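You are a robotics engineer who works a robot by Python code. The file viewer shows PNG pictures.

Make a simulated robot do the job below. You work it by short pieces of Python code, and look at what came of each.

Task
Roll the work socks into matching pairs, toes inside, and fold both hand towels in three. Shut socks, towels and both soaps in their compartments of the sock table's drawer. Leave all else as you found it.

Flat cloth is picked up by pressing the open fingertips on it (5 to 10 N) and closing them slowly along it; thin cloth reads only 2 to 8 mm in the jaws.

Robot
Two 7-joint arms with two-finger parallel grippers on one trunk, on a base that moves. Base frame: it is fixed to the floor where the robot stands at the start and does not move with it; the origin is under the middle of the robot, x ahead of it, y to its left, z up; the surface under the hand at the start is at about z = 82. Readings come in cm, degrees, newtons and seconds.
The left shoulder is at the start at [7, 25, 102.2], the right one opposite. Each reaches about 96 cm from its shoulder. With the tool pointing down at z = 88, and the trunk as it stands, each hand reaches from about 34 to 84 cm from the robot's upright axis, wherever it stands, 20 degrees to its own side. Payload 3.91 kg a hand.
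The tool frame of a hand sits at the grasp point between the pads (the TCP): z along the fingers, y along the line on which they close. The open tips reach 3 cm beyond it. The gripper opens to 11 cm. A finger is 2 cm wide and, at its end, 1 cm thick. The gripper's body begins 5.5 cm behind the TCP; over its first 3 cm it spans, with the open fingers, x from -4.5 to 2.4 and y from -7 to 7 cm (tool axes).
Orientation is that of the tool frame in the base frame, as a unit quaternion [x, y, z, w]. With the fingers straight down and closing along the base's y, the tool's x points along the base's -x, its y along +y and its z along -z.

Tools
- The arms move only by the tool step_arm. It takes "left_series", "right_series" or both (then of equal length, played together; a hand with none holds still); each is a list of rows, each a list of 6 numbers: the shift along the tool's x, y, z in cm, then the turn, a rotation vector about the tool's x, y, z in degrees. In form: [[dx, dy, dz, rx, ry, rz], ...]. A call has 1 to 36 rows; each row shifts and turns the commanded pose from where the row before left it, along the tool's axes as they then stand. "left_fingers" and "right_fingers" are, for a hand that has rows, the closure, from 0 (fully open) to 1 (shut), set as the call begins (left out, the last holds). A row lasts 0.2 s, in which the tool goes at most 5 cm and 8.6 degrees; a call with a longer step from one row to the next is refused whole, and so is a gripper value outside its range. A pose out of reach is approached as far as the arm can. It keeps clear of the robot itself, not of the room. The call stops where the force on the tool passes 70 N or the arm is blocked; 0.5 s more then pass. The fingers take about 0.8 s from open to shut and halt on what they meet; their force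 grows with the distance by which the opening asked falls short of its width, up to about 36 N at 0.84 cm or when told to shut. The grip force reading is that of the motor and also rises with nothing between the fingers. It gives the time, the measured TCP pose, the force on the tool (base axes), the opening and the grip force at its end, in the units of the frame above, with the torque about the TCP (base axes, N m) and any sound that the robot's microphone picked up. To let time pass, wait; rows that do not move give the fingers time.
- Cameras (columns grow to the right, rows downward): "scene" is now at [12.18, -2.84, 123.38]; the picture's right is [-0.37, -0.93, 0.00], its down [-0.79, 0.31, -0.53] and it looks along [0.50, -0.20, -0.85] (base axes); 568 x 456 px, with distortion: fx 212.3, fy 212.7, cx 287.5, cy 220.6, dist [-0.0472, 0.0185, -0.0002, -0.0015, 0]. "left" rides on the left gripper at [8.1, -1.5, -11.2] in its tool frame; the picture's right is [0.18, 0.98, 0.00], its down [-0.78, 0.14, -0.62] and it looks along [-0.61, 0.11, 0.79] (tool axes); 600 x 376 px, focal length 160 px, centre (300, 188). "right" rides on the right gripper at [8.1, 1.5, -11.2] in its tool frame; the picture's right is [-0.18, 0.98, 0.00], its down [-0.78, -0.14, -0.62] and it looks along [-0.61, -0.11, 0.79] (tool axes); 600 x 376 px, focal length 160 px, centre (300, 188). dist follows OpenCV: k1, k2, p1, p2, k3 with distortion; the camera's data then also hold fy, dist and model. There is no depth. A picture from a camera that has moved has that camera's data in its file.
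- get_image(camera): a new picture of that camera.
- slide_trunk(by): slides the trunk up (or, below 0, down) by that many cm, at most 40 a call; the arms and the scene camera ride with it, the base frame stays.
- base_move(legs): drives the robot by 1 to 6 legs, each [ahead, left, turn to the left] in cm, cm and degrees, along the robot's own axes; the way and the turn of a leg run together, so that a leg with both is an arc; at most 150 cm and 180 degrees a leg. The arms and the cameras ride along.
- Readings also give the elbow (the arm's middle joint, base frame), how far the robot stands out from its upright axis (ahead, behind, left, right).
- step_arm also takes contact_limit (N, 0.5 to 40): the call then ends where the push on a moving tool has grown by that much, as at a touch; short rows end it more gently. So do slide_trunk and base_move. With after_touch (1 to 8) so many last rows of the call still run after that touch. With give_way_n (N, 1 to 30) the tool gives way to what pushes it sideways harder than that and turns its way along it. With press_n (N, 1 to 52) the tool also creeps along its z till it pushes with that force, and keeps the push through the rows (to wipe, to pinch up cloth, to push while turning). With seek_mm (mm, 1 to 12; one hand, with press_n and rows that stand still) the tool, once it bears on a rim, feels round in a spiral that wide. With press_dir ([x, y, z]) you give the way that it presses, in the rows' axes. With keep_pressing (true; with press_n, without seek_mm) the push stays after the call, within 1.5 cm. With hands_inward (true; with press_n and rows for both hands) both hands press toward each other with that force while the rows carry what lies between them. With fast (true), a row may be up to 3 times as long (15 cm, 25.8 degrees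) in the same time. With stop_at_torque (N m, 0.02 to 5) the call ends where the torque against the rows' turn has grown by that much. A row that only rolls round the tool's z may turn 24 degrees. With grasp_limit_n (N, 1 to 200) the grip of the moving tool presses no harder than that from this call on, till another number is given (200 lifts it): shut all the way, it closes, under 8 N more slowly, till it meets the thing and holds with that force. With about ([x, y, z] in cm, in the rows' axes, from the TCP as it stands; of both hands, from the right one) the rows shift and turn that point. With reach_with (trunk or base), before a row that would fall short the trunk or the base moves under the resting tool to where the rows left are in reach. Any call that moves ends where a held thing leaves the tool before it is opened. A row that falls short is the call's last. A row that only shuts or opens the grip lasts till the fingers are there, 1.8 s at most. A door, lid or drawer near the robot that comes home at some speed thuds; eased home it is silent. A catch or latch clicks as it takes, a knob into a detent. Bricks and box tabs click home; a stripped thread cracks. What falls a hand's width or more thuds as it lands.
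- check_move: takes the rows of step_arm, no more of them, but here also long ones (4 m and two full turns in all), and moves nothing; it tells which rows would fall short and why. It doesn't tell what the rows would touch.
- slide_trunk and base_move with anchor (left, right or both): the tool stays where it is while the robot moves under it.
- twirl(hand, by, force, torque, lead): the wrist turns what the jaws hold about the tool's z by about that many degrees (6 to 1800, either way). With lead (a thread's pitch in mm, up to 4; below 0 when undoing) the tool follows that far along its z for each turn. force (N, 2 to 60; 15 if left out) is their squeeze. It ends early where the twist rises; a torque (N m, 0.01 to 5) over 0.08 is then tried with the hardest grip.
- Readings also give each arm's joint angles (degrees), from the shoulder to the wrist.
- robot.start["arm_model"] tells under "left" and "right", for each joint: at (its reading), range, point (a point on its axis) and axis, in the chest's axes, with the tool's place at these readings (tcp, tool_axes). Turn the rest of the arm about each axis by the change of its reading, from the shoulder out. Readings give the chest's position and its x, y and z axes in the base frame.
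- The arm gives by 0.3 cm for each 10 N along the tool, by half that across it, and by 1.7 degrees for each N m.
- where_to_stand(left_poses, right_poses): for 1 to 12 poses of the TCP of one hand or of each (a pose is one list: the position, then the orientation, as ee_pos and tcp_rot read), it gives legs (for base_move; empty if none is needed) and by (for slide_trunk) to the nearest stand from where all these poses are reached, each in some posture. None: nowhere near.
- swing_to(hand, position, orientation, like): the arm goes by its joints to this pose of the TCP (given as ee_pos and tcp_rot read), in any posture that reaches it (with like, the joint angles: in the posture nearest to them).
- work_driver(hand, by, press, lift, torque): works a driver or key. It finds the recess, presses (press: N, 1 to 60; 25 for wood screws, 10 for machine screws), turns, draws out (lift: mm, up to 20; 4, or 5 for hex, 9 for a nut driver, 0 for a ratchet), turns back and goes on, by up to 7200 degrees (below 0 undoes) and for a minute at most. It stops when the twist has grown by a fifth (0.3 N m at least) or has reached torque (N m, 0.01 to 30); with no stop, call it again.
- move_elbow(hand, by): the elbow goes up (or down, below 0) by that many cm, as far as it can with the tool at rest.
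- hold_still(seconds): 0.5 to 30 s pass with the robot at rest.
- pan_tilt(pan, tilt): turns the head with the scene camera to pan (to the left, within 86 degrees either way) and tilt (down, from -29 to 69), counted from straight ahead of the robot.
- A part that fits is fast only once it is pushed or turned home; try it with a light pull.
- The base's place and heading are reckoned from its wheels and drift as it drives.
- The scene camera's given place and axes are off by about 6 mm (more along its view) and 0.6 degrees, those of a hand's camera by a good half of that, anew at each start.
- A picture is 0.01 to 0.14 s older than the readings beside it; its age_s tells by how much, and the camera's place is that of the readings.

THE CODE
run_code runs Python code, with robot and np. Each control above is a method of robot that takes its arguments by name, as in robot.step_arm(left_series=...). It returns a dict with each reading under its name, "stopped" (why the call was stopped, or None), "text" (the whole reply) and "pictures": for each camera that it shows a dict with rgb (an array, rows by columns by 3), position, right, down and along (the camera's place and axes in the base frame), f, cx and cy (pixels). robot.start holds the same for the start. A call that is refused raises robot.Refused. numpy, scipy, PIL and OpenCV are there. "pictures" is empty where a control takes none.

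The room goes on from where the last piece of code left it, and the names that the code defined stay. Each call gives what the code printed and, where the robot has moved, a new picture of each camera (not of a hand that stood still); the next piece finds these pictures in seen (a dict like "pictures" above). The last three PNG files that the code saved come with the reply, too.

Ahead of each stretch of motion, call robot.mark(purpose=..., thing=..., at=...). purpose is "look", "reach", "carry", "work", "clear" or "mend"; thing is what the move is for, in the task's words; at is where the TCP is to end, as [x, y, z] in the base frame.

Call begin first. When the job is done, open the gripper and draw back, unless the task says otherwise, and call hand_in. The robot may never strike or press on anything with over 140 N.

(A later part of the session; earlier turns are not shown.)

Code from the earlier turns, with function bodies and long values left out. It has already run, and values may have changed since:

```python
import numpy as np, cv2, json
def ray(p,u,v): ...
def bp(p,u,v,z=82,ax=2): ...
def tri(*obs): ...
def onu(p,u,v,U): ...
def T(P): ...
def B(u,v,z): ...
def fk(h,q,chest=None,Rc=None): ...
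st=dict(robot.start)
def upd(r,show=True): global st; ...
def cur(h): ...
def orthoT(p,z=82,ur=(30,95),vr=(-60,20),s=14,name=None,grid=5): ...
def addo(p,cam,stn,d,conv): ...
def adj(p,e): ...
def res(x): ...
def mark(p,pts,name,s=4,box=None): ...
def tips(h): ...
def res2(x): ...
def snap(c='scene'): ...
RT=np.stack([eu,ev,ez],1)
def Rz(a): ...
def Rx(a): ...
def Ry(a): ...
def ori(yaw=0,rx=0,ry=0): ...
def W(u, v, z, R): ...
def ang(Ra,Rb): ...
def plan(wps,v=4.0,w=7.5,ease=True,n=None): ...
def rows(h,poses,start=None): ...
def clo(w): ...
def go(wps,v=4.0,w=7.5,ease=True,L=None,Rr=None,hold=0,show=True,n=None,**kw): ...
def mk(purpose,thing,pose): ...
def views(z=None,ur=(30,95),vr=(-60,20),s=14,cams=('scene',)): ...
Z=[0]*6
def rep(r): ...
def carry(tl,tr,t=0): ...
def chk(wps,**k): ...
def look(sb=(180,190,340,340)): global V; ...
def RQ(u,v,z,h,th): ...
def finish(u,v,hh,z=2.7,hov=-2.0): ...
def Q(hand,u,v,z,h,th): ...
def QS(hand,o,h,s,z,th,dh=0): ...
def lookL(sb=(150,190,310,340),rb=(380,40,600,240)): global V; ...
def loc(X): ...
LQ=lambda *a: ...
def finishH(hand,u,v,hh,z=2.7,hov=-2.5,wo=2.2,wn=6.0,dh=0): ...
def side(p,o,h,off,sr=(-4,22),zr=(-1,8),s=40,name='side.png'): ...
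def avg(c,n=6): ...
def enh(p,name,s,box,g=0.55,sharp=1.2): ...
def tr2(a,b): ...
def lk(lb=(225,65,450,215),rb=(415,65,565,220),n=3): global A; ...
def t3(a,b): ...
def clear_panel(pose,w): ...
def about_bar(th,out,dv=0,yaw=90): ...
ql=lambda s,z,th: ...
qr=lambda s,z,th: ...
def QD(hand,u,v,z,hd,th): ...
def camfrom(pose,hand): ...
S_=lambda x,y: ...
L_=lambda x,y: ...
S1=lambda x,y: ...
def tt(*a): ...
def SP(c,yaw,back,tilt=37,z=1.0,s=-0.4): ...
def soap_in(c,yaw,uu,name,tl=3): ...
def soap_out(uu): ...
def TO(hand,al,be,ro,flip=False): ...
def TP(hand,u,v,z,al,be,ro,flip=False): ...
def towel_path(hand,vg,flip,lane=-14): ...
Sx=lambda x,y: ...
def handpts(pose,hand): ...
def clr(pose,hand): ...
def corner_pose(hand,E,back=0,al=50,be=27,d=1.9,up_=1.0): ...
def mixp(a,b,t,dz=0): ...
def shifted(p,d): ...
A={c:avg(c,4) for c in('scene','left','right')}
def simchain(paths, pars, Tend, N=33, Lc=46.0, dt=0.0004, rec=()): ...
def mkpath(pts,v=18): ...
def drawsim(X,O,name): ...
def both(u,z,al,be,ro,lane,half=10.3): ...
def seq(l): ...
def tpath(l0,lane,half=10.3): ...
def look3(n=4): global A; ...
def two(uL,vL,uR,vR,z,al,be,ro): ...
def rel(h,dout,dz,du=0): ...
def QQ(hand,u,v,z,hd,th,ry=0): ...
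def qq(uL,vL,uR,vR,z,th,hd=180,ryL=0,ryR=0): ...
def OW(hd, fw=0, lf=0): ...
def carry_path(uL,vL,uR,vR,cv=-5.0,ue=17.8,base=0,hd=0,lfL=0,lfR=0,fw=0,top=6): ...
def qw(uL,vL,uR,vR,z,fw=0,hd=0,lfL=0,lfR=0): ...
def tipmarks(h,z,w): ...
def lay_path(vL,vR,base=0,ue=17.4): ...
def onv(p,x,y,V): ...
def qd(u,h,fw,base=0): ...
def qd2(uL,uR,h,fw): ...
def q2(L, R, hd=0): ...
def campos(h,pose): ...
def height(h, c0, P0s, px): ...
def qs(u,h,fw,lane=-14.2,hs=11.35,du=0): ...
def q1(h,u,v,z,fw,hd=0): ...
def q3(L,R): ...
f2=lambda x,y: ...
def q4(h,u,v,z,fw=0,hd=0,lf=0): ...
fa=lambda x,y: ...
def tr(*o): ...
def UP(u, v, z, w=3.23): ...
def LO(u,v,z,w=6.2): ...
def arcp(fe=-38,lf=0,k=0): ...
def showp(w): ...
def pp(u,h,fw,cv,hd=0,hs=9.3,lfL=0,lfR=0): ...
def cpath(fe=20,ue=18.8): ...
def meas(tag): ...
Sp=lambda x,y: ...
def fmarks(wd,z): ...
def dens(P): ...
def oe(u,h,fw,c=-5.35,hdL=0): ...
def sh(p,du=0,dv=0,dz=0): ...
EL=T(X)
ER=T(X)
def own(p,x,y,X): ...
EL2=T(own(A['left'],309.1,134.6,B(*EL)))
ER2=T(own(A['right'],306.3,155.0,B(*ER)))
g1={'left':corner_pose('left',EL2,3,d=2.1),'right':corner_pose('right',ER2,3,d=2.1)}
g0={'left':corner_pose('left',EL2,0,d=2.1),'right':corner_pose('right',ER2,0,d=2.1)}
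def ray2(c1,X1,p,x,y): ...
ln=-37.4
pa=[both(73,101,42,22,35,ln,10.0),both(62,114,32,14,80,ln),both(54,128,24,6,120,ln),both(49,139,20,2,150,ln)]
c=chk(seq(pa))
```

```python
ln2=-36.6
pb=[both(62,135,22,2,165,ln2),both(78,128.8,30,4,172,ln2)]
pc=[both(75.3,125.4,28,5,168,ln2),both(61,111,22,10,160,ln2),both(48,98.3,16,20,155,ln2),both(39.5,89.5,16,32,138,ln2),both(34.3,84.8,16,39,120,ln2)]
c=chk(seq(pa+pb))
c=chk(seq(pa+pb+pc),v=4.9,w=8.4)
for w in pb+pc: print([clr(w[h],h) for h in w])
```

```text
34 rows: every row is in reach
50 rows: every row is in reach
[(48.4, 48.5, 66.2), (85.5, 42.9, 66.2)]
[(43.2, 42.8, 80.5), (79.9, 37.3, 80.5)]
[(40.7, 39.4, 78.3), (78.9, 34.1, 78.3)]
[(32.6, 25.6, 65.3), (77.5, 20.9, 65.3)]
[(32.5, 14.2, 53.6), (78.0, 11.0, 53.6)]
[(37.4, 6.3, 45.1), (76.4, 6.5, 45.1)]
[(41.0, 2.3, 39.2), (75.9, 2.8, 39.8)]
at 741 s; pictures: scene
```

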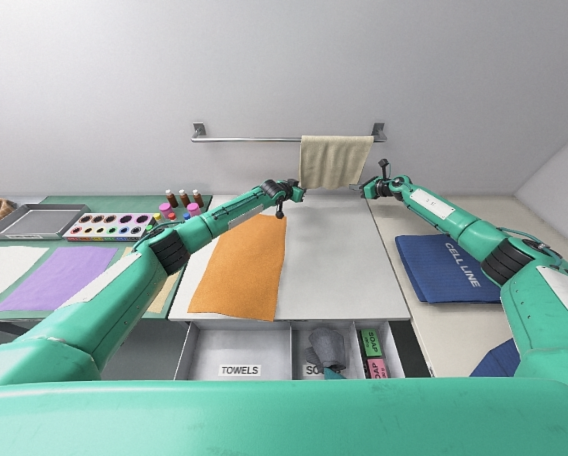

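```python
mk('carry','beige hand towel',pa[-1]['right'])
go(seq(pa),v=3.2)
look3(2)
enh(A['scene'],'s.png',2,(100,0,568,400),g=0.9)
```

```text
t 746.9 stopped None
  left tip [ 48.84 -26.99 138.93] z [ 0.34 -0.94 -0.03] y [-0.82 -0.28 -0.5 ] F [-0.6, 0.7, -0.3] w 0.32 g 15.7 q [56, -1, -19, 120, 59, -76, 153] el [ 37.   5. 105.]
  right tip [ 48.95 -47.37 139.45] z [ 0.34  0.94 -0.04] y [-0.82  0.28 -0.5 ] F [-1.0, -0.3, 0.3] w 0.32 g 15.4 q [95, 82, -71, 110, -17, 45, 94] el [ 10. -83. 126.]
at 747 s; pictures: scene, right, left, s.png
```

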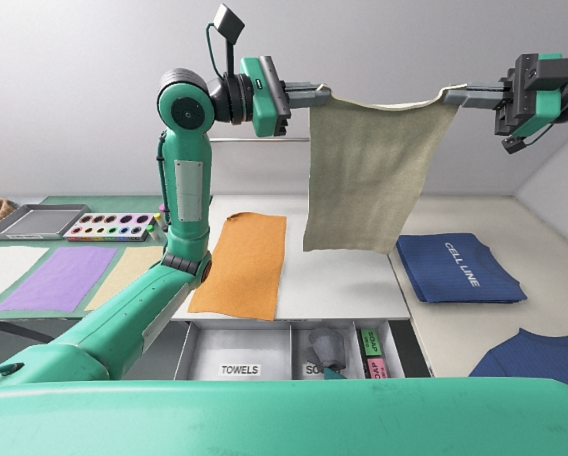

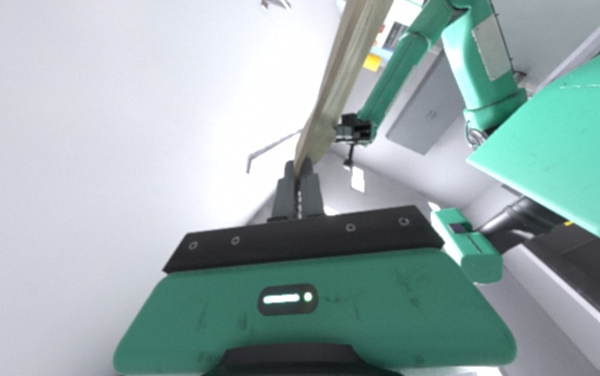

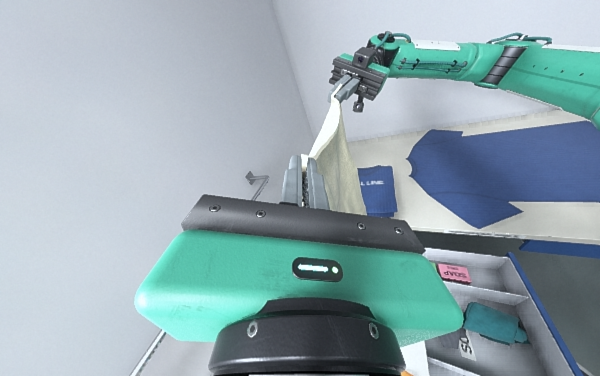

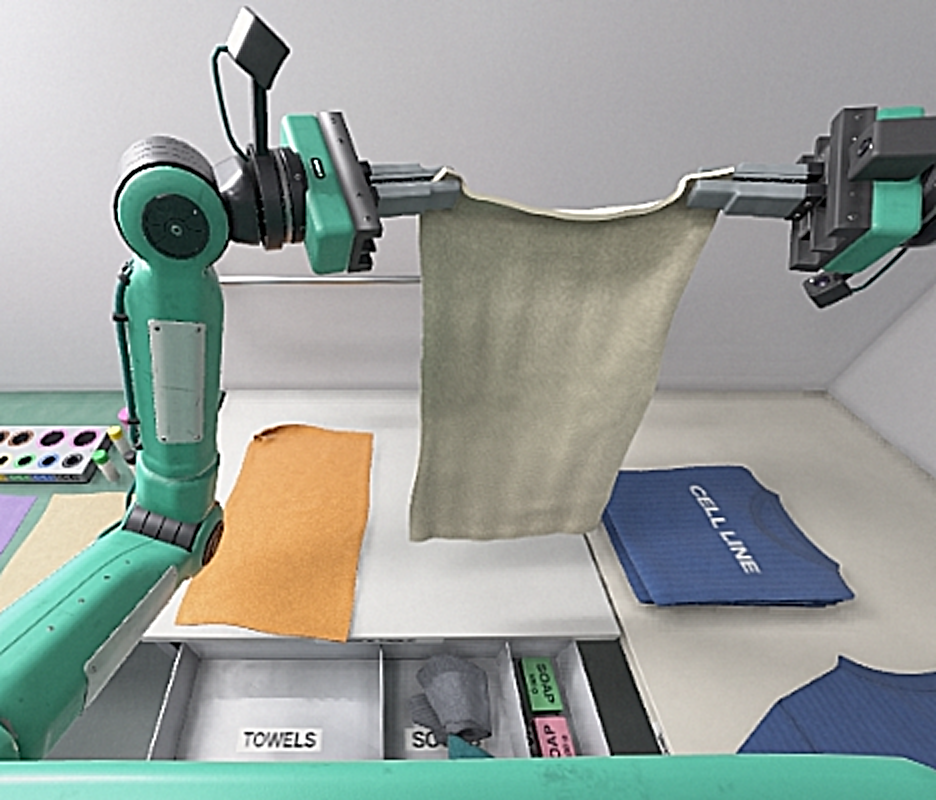

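```python
for x,y in [(100+411/2,541/2),(100+500/2,540/2),(100+583/2,534/2)]:
    print([T(onu(A['scene'],x-.5,y-.5,u)).round(1).tolist() for u in (48,49.5,51)])
pb=[both(62,135.5,22,2,158,ln2,10.5),both(78,128.8,30,4,162,ln2,10.6)]
pc=[both(75.3,125.4,28,5,160,ln2,10.6),both(61,111,22,10,156,ln2,10.6),both(48,98.3,16,20,150,ln2,10.6),both(39.5,89.5,16,32,136,ln2,10.6),both(34.3,84.8,16,39,120,ln2,10.6)]
c=chk(seq(pb+pc))
```

```text
[[48.0, -26.4, 84.9], [49.5, -26.7, 82.4], [51.0, -26.9, 80.0]]
[[48.0, -41.8, 84.9], [49.5, -42.7, 82.4], [51.0, -43.6, 79.9]]
[[48.0, -56.0, 86.3], [49.5, -57.4, 83.9], [51.0, -58.8, 81.5]]
29 rows: every row is in reach
at 750 s; pictures: scene
```

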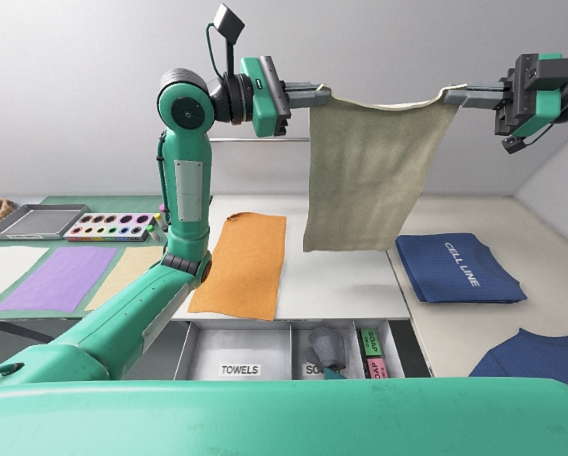

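```python
look3(3)
enh(A['scene'],'s.png',5,(270,70,480,280),g=0.9)
enh(A['left'],'l.png',4,(280,60,460,240),g=0.9)
print(T(A['scene']['position']))
```

```text
[  9.4781456  -19.73715918 148.8253979 ]
at 753 s; pictures: s.png, l.png
```

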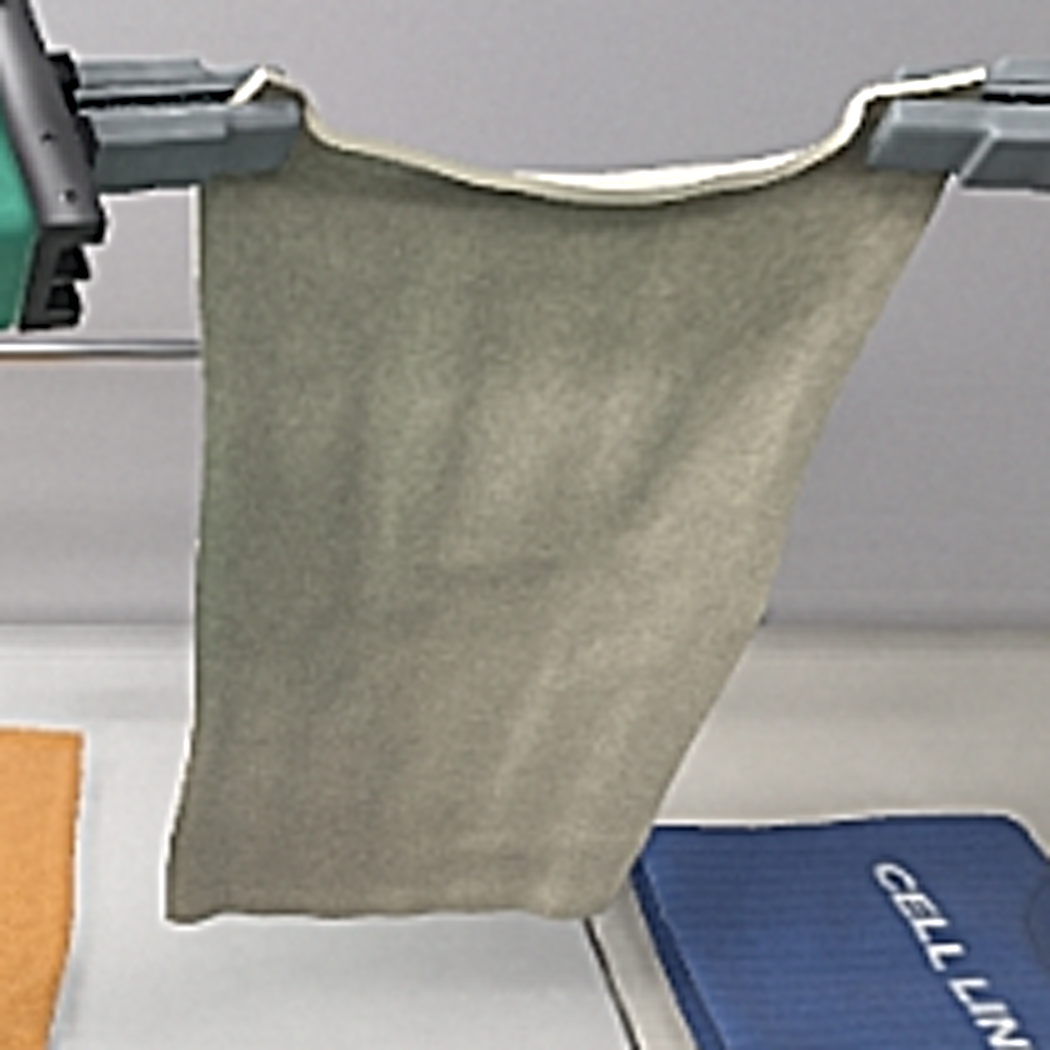

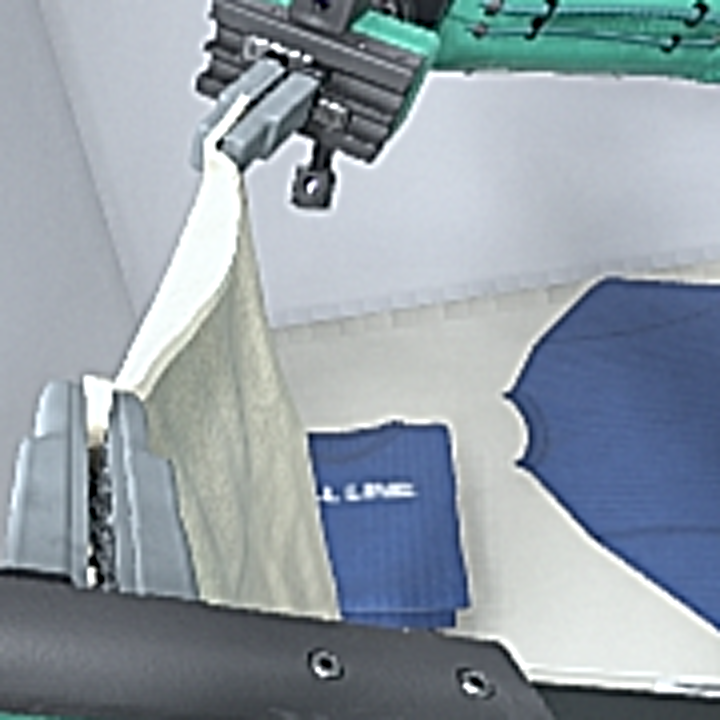

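```python
for x,y in [(270+170/5,70+920/5),(270+400/5,70+916/5),(270+600/5,70+915/5)]:
    print([T(onu(A['scene'],x-.5,y-.5,u)).round(1).tolist() for u in (48,49,50)])
mk('carry','beige hand towel',pc[-1]['right'])
go(seq(pb),v=2.2,hold=4,show=False)
go(seq(pc),v=2.6)
look3(3)
orthoT(A['scene'],82.1,(25,90),(-60,20),12,'s.png')
```

```text
[[48.0, -25.3, 94.6], [49.0, -25.5, 93.2], [50.0, -25.6, 91.8]]
[[48.0, -39.7, 94.8], [49.0, -40.2, 93.4], [50.0, -40.7, 92.0]]
[[48.0, -52.5, 94.6], [49.0, -53.4, 93.2], [50.0, -54.2, 91.8]]
t 762.5 stopped None
  left tip [ 34.3  -26.06  84.75] z [ 0.22 -0.75 -0.62] y [-0.63  0.38 -0.68] F [-0.2, -3.8, 0.1] w 0.32 g 15.7 q [5, 21, -46, 123, 37, -62, 98] el [ 8. 19. 88.]
  right tip [ 34.33 -47.14  85.34] z [ 0.22  0.75 -0.63] y [-0.63 -0.38 -0.68] F [-0.7, 4.6, 1.0] w 0.32 g 15.3 q [45, 84, -90, 120, -49, 23, 32] el [  7. -84. 121.]
at 763 s; pictures: scene, right, left, s.png
```

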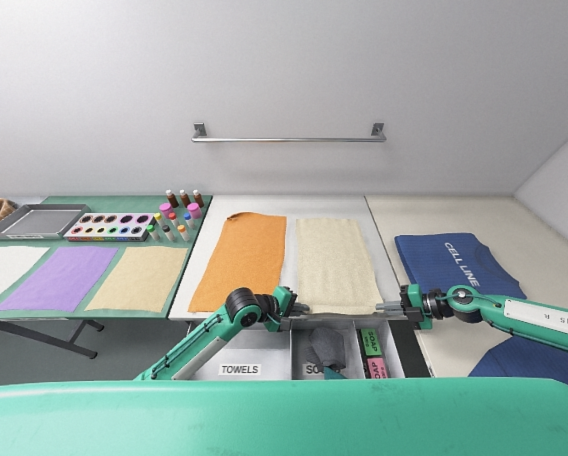

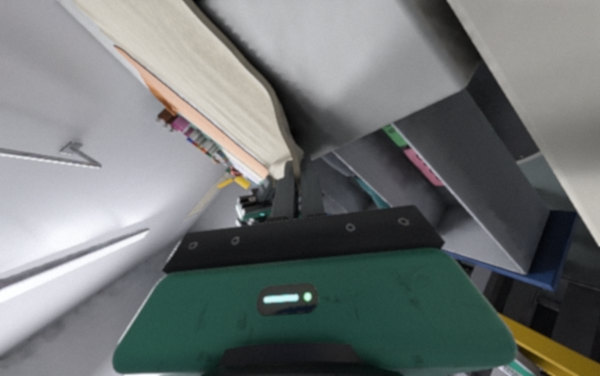

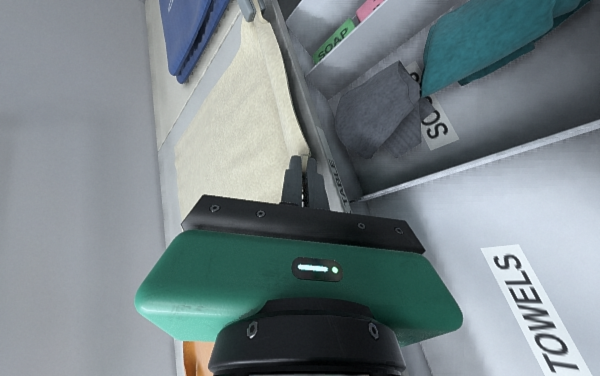

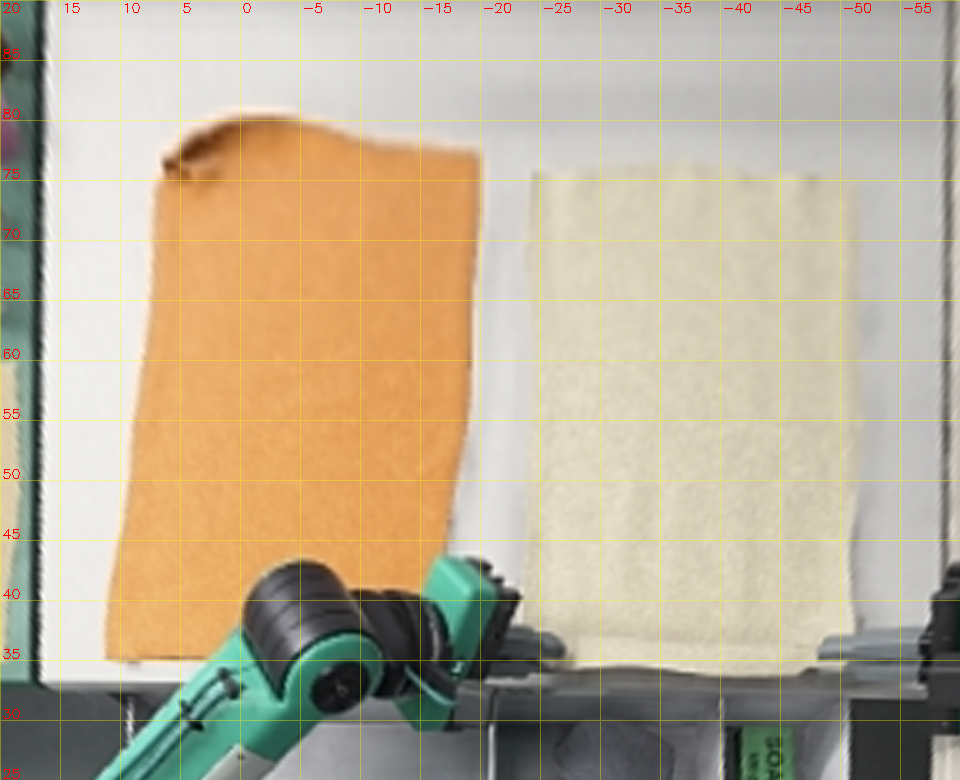

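```python
rel=both(33.3,85.0,16,39,120,ln2,14.8)
rel2=both(33.5,89.5,14,46,116,ln2,16.5)
cb=-37.4
tgt=pp(45.5,7,0,cb,0,9.8)
for h in tgt: print(h,ang(rel2[h][1],tgt[h][1]))
m1={h:mixp(rel2[h],tgt[h],0.5,2.5) for h in tgt}
c=chk(seq([rel,rel2,m1,tgt]))
for w in (rel,rel2,m1,tgt): print([clr(w[h],h) for h in w])
showp([m1])
for h in m1: print((RT.T@m1[h][1]).round(2))
```

```text
left 133.86132230795855
right 133.86132230795855
23 rows: every row is in reach
[(39.3, 2.5, 38.2), (80.5, 3.0, 38.8)]
[(40.6, 8.3, 38.6), (81.1, 8.8, 40.2)]
[(39.9, 14.2, 48.2), (73.1, 14.7, 53.3)]
[(43.8, 15.8, 53.1), (60.9, 16.2, 53.1)]
left [ 39.5 -23.8  91.8] h 9.8 fw -9 lf -24
right [ 39.5 -50.2  92.2] h 9.8 fw -9 lf 24
[[-0.89  0.43 -0.15]
 [ 0.45  0.79 -0.41]
 [-0.06 -0.43 -0.9 ]]
[[ 0.89  0.43 -0.15]
 [ 0.45 -0.79  0.41]
 [ 0.06 -0.43 -0.9 ]]
at 763 s; pictures: scene
```

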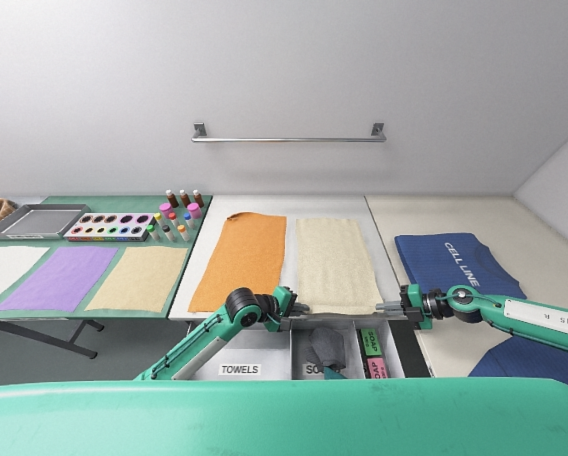

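```python
mk('clear','beige hand towel',rel2['right'])
r=upd(robot.step_arm(left_series=[Z]*2,right_series=[Z]*2,left_fingers=clo(2.0),right_fingers=clo(2.0)),False)
go(seq([rel,rel2]),v=2.2)
print(T(np.array(st['left_elbow'])) if 'left_elbow' in st else [k for k in st])
mk('reach','beige hand towel',tgt['right'])
go(seq([m1,tgt]),v=4,L=4.0,Rr=4.0,contact_limit=None) if False else go(seq([m1,tgt]),v=4,L=4.0,Rr=4.0)
look3(3)
orthoT(A['scene'],82.1,(25,90),(-60,20),12,'s.png')
orthoT(A['left'],82.1,(25,65),(-55,-15),20,'l.png')
orthoT(A['right'],82.1,(25,65),(-60,-20),20,'r.png')
```

```text
t 766.2 stopped None
  left tip [ 33.63 -19.91  89.46] z [ 0.17 -0.67 -0.73] y [-0.57  0.53 -0.62] F [-0.7, 1.0, 0.0] w 2.01 g 0.1 q [11, 27, -43, 132, 43, -75, 100] el [11. 23. 90.]
  right tip [ 33.29 -53.27  90.01] z [ 0.17  0.67 -0.72] y [-0.58 -0.53 -0.62] F [-0.5, 0.0, 0.6] w 2.01 g 0.0 q [47, 94, -83, 123, -57, 34, 36] el [  3. -84. 126.]
[11.41460593 23.16702336 89.99      ]
t 770.7 stopped None
  left tip [ 45.54 -27.49  88.89] z [ 0.  0. -1.] y [1. 0. 0.] F [-0.4, 0.7, -0.2] w 4.03 g 0.0 q [61, 7, -78, 94, 62, -99, -8] el [ 38.   9. 106.]
  right tip [ 45.57 -47.1   89.43] z [-0.   -0.01 -1.  ] y [ 1.    0.01 -0.  ] F [-0.3, 0.1, 0.8] w 4.03 g 0.0 q [66, 58, -82, 116, -107, 84, -33] el [ 24. -77. 116.]
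at 771 s; pictures: scene, right, left, s.png, l.png, r.png
```

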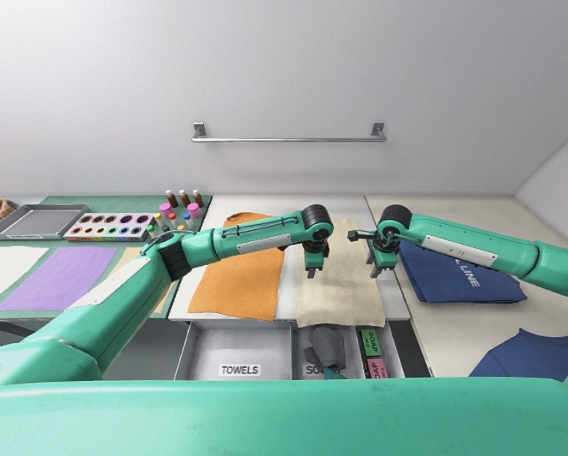

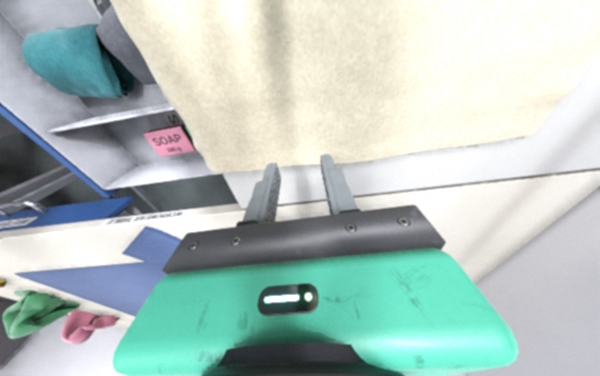

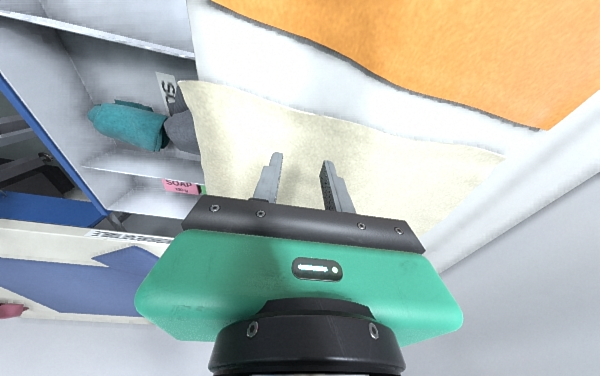

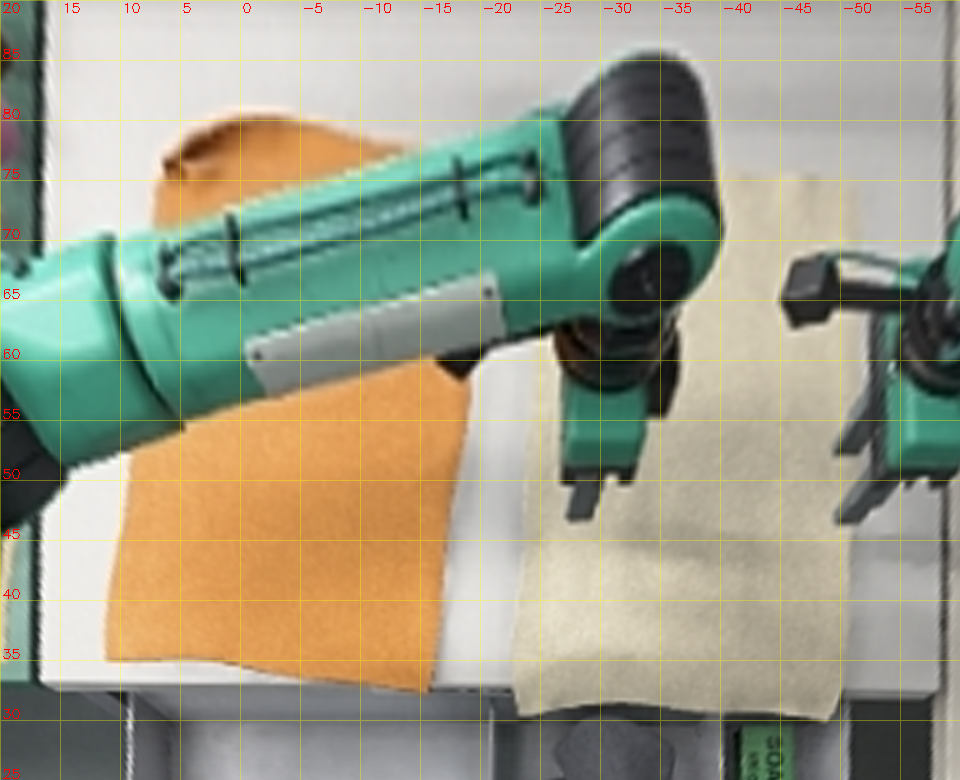

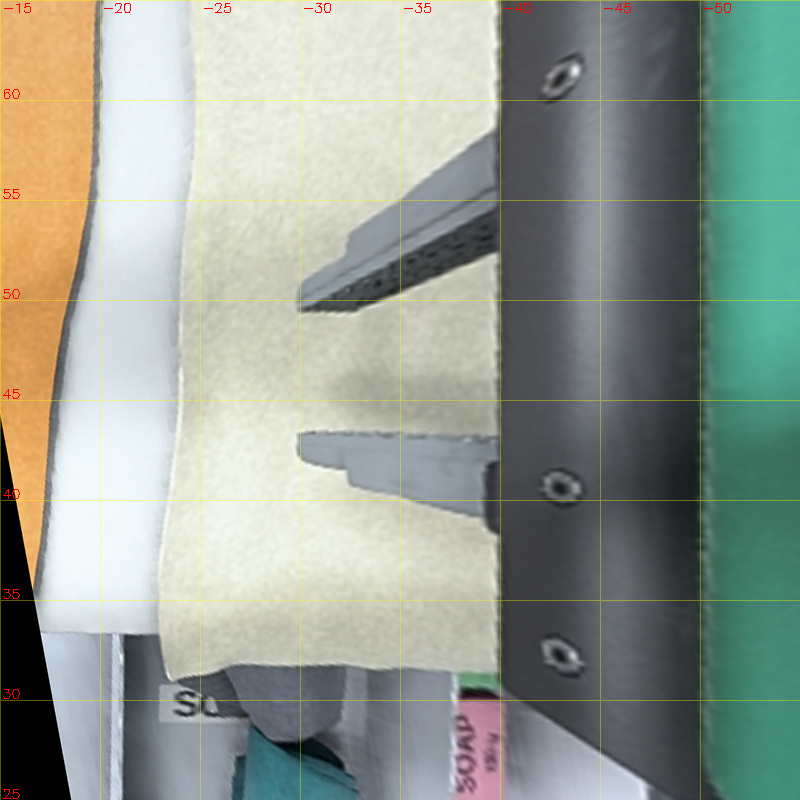

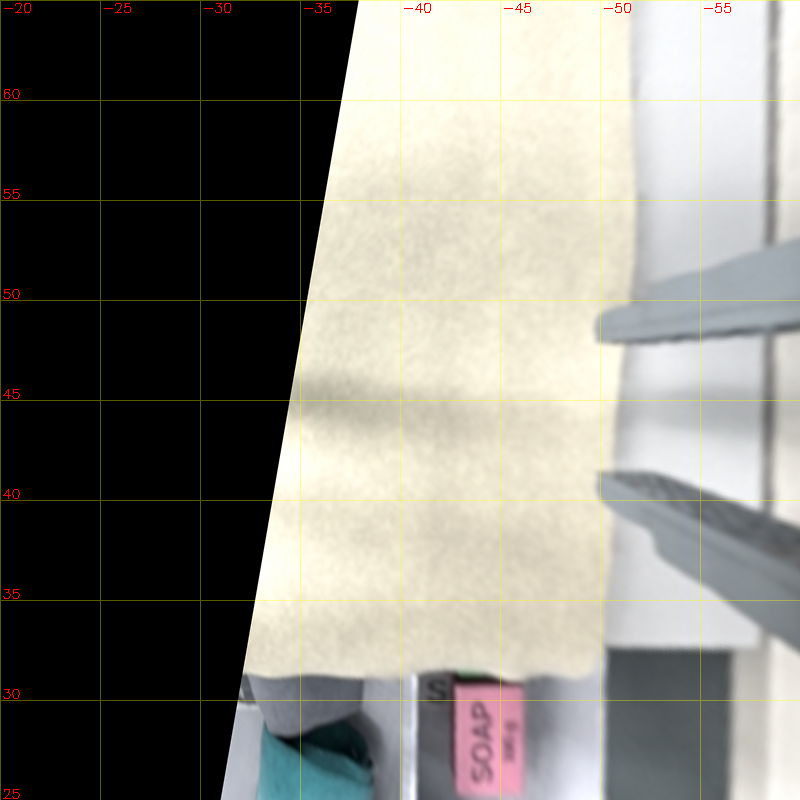

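```python
enh(A['left'],'l.png',5,(400,90,600,210),g=1.6)
enh(A['right'],'r.png',5,(420,60,600,190),g=2.0)
print(T(bp(A['left'],504,158,82.1)).round(1),T(bp(A['right'],537,133,82.1)).round(1))
X,e=tri((A['left'],178,80.5),(A['scene'],298,326.5)); print(T(X).round(1),e)
X,e=tri((A['right'],213,171),(A['scene'],384,326.5)); print(T(X).round(1),e)
```

```text
[ 75.4 -24.8  82.1] [ 75.9 -51.4  82.1]
[ 30.7 -23.4  81.5] [0.08, 0.08]
[ 30.5 -50.1  80.6] [0.3, 0.3]
at 771 s; pictures: l.png, r.png
```

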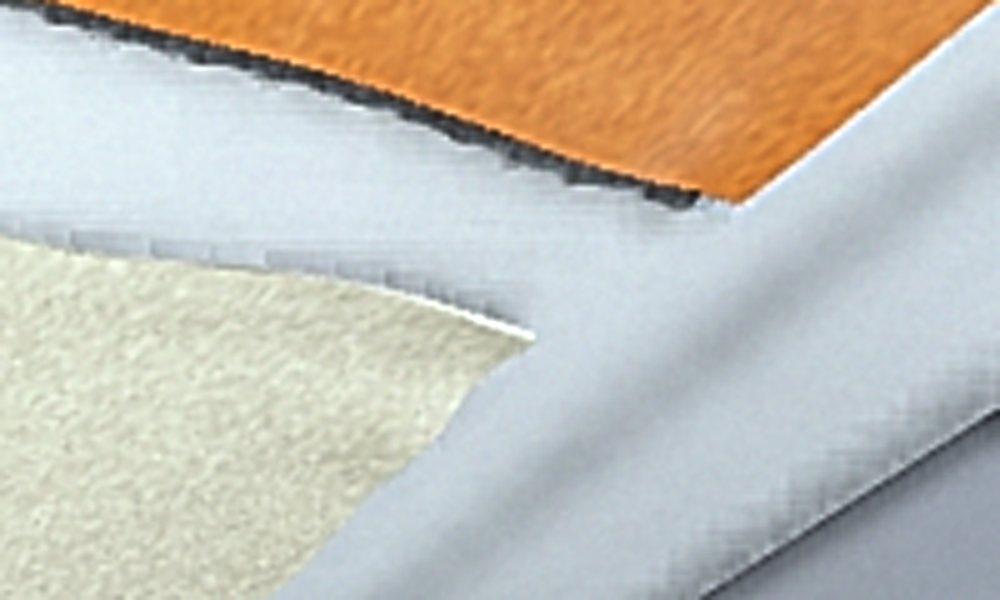

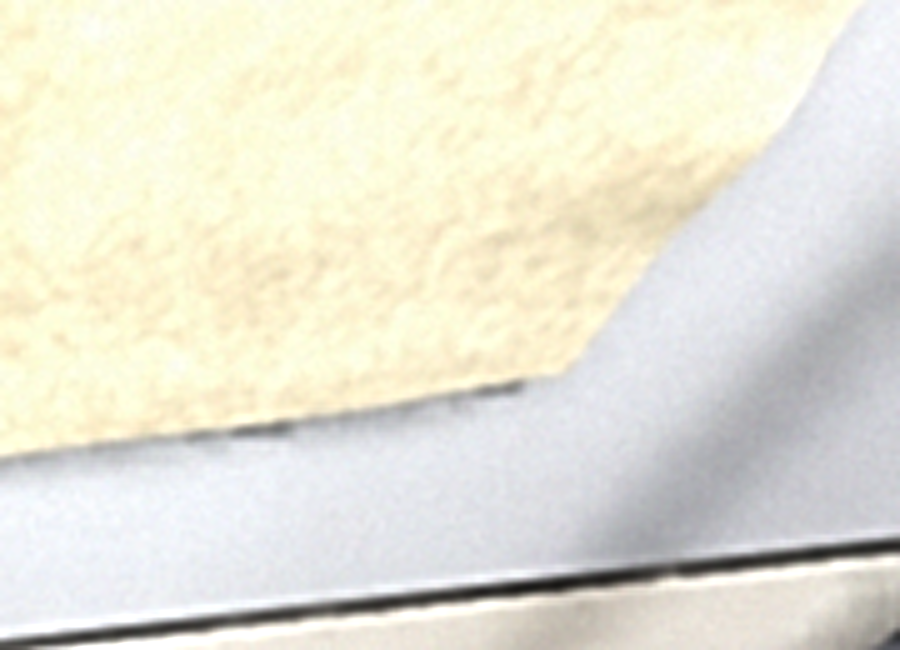

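```python
g={'left':q4('left',45.6,-27.6,0.55),'right':q4('right',45.1,-47.2,0.55)}
mk('reach','beige hand towel',g['right'])
go(seq([g]),v=2.2)
r=upd(robot.step_arm(left_series=[Z]*3,right_series=[Z]*3,press_n=7))
r=upd(robot.step_arm(left_series=[Z]*7,right_series=[Z]*7,press_n=7,left_fingers=1,right_fingers=1,grasp_limit_n=12))
look3(3)
enh(A['left'],'l.png',5,(200,80,400,230),g=1.3)
enh(A['right'],'r.png',5,(200,80,400,230),g=1.6)
enh(A['scene'],'s.png',6,(270,200,420,345),g=1.2)
```

```text
t 771.9 stopped None
  left tip [ 45.61 -27.63  82.55] z [ 0.  0. -1.] y [1. 0. 0.] F [-0.5, 0.8, 0.0] w 4.03 g 0.1 q [57, 7, -82, 89, 57, -93, -10] el [ 37.   9. 104.]
  right tip [ 45.09 -47.16  83.09] z [ 0.    0.01 -1.  ] y [ 1. -0.  0.] F [-0.2, 0.3, 0.7] w 4.03 g 0.1 q [60, 57, -85, 112, -113, 78, -33] el [ 24. -76. 114.]
t 772.8 stopped None
  left tip [ 45.61 -27.64  82.28] z [ 0. -0. -1.] y [1. 0. 0.] F [-0.4, 1.9, 9.4] w 4.03 g 0.2 q [57, 7, -82, 89, 57, -92, -11] el [ 37.   9. 104.]
  right tip [ 45.07 -47.19  82.76] z [ 0.  0. -1.] y [ 1. -0.  0.] F [-0.3, -0.6, 5.7] w 4.03 g 0.1 q [60, 56, -85, 112, -113, 78, -33] el [ 24. -76. 114.]
t 777.2 stopped None
  left tip [ 45.56 -27.72  82.28] z [-0. -0. -1.] y [ 1.  0. -0.] F [-1.9, 1.3, 8.2] w 0.46 g 13.0 q [57, 6, -82, 89, 57, -93, -11] el [ 37.   8. 104.]
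  right tip [ 45.07 -47.14  82.73] z [ 0.    0.01 -1.  ] y [ 1. -0.  0.] F [-0.3, -1.3, 7.7] w 0.49 g 12.6 q [60, 56, -85, 112, -113, 77, -33] el [ 24. -76. 113.]
at 777 s; pictures: scene, right, left, l.png, r.png, s.png
```

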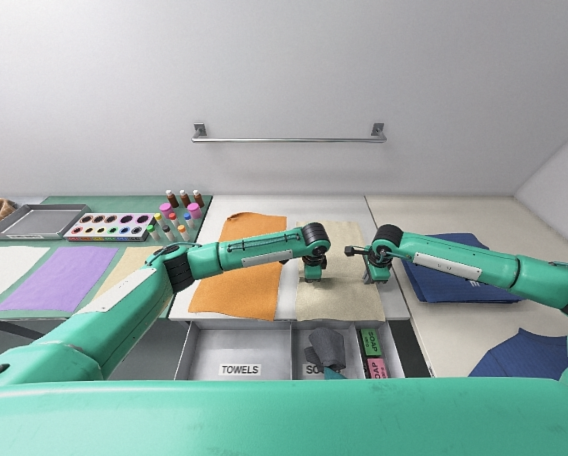

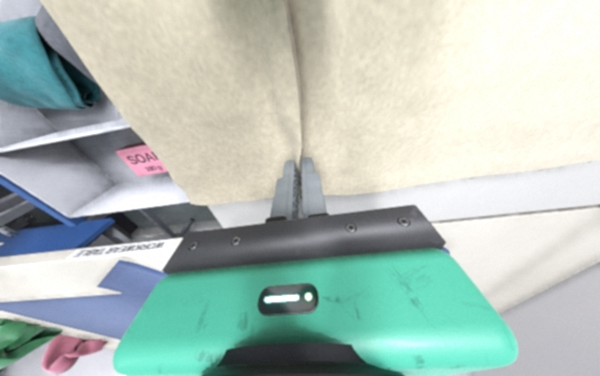

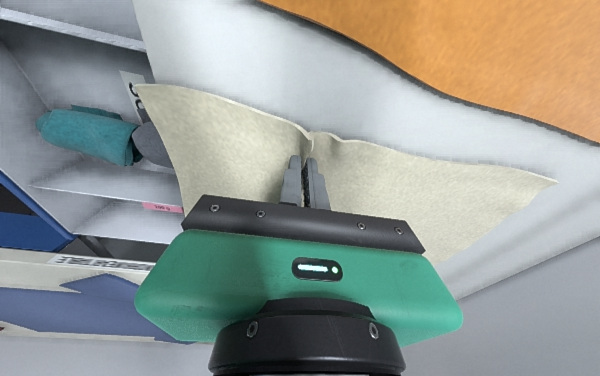

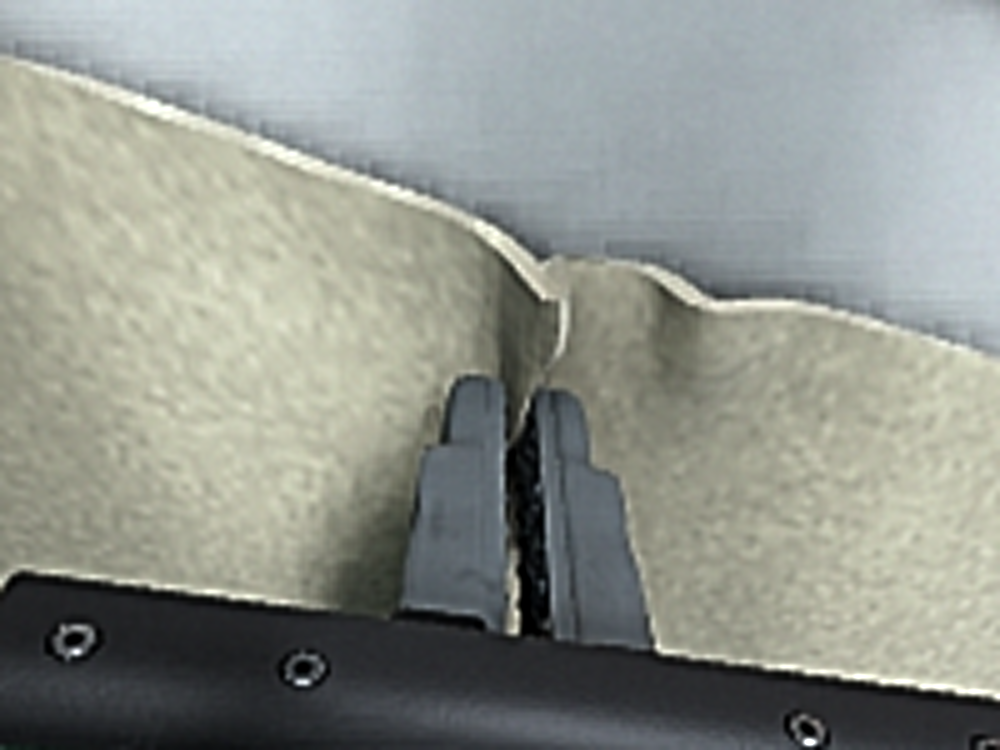

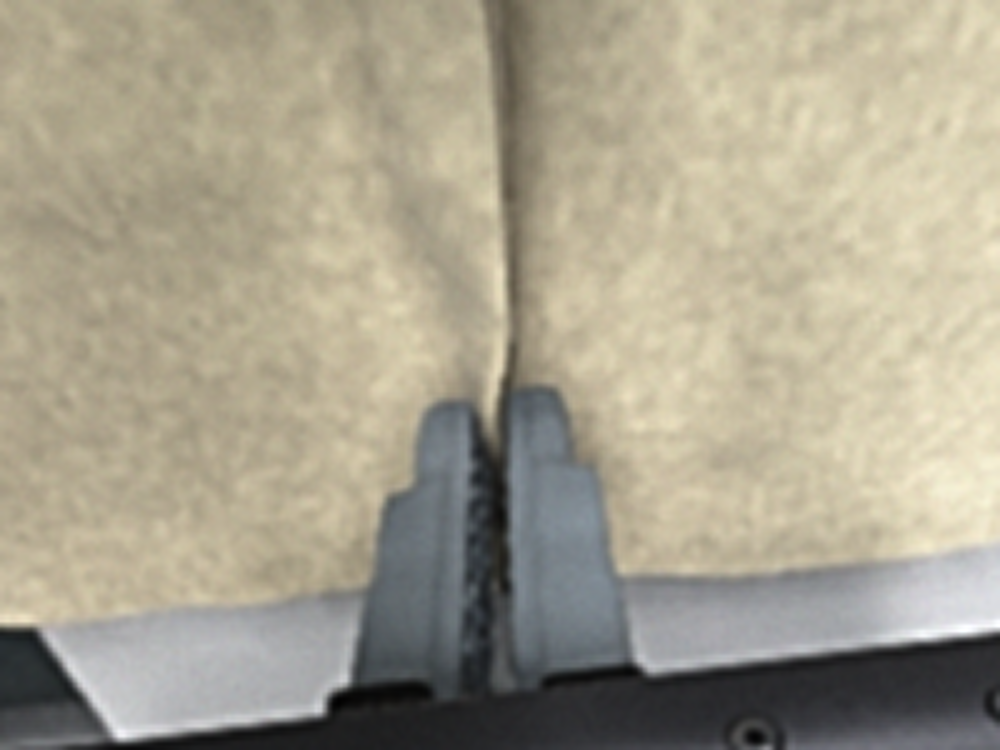

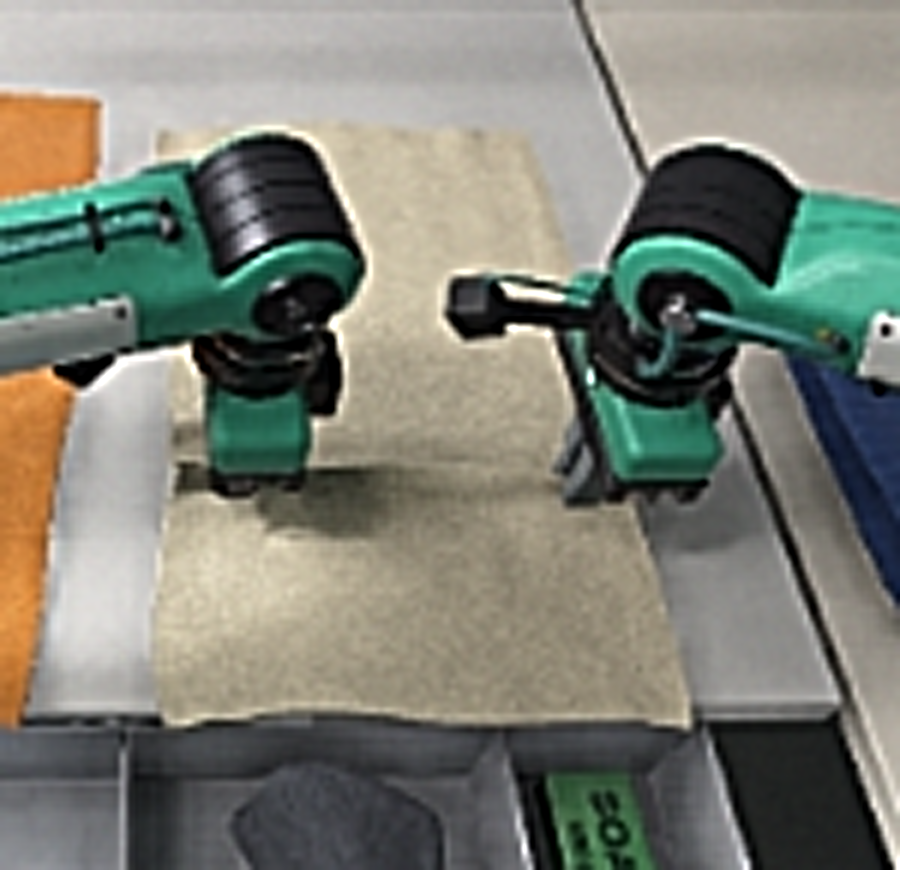

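```python
orthoT(A['scene'],82.1,(25,90),(-60,20),12,'s.png')
l1={'left':q4('left',45.8,-27.6,7),'right':q4('right',45.5,-47.2,7)}
l2=pp(47,20,6,-37.4,0,9.85); l3=pp(47,32.5,12,-37.4,0,9.85)
c=chk(seq([l1,l2,l3]))
mk('work','beige hand towel',l3['right'])
go(seq([l1]),v=1.5)
look3(2)
enh(A['left'],'l.png',4,(150,40,450,230),g=1.3)
enh(A['right'],'r.png',4,(150,40,450,230),g=1.6)
```

```text
10 rows: every row is in reach
t 778.9 stopped None
  left tip [ 45.85 -27.56  88.68] z [ 0.  0. -1.] y [1. 0. 0.] F [0.1, 0.5, -0.4] w 0.46 g 12.3 q [61, 7, -78, 93, 61, -99, -8] el [ 38.   9. 106.]
  right tip [ 45.45 -47.2   89.23] z [-0.01 -0.   -1.  ] y [ 1.   -0.   -0.01] F [-0.1, 0.4, 0.3] w 0.49 g 12.3 q [65, 58, -81, 116, -108, 85, -32] el [ 24. -77. 116.]
at 779 s; pictures: scene, right, left, s.png, l.png, r.png
```

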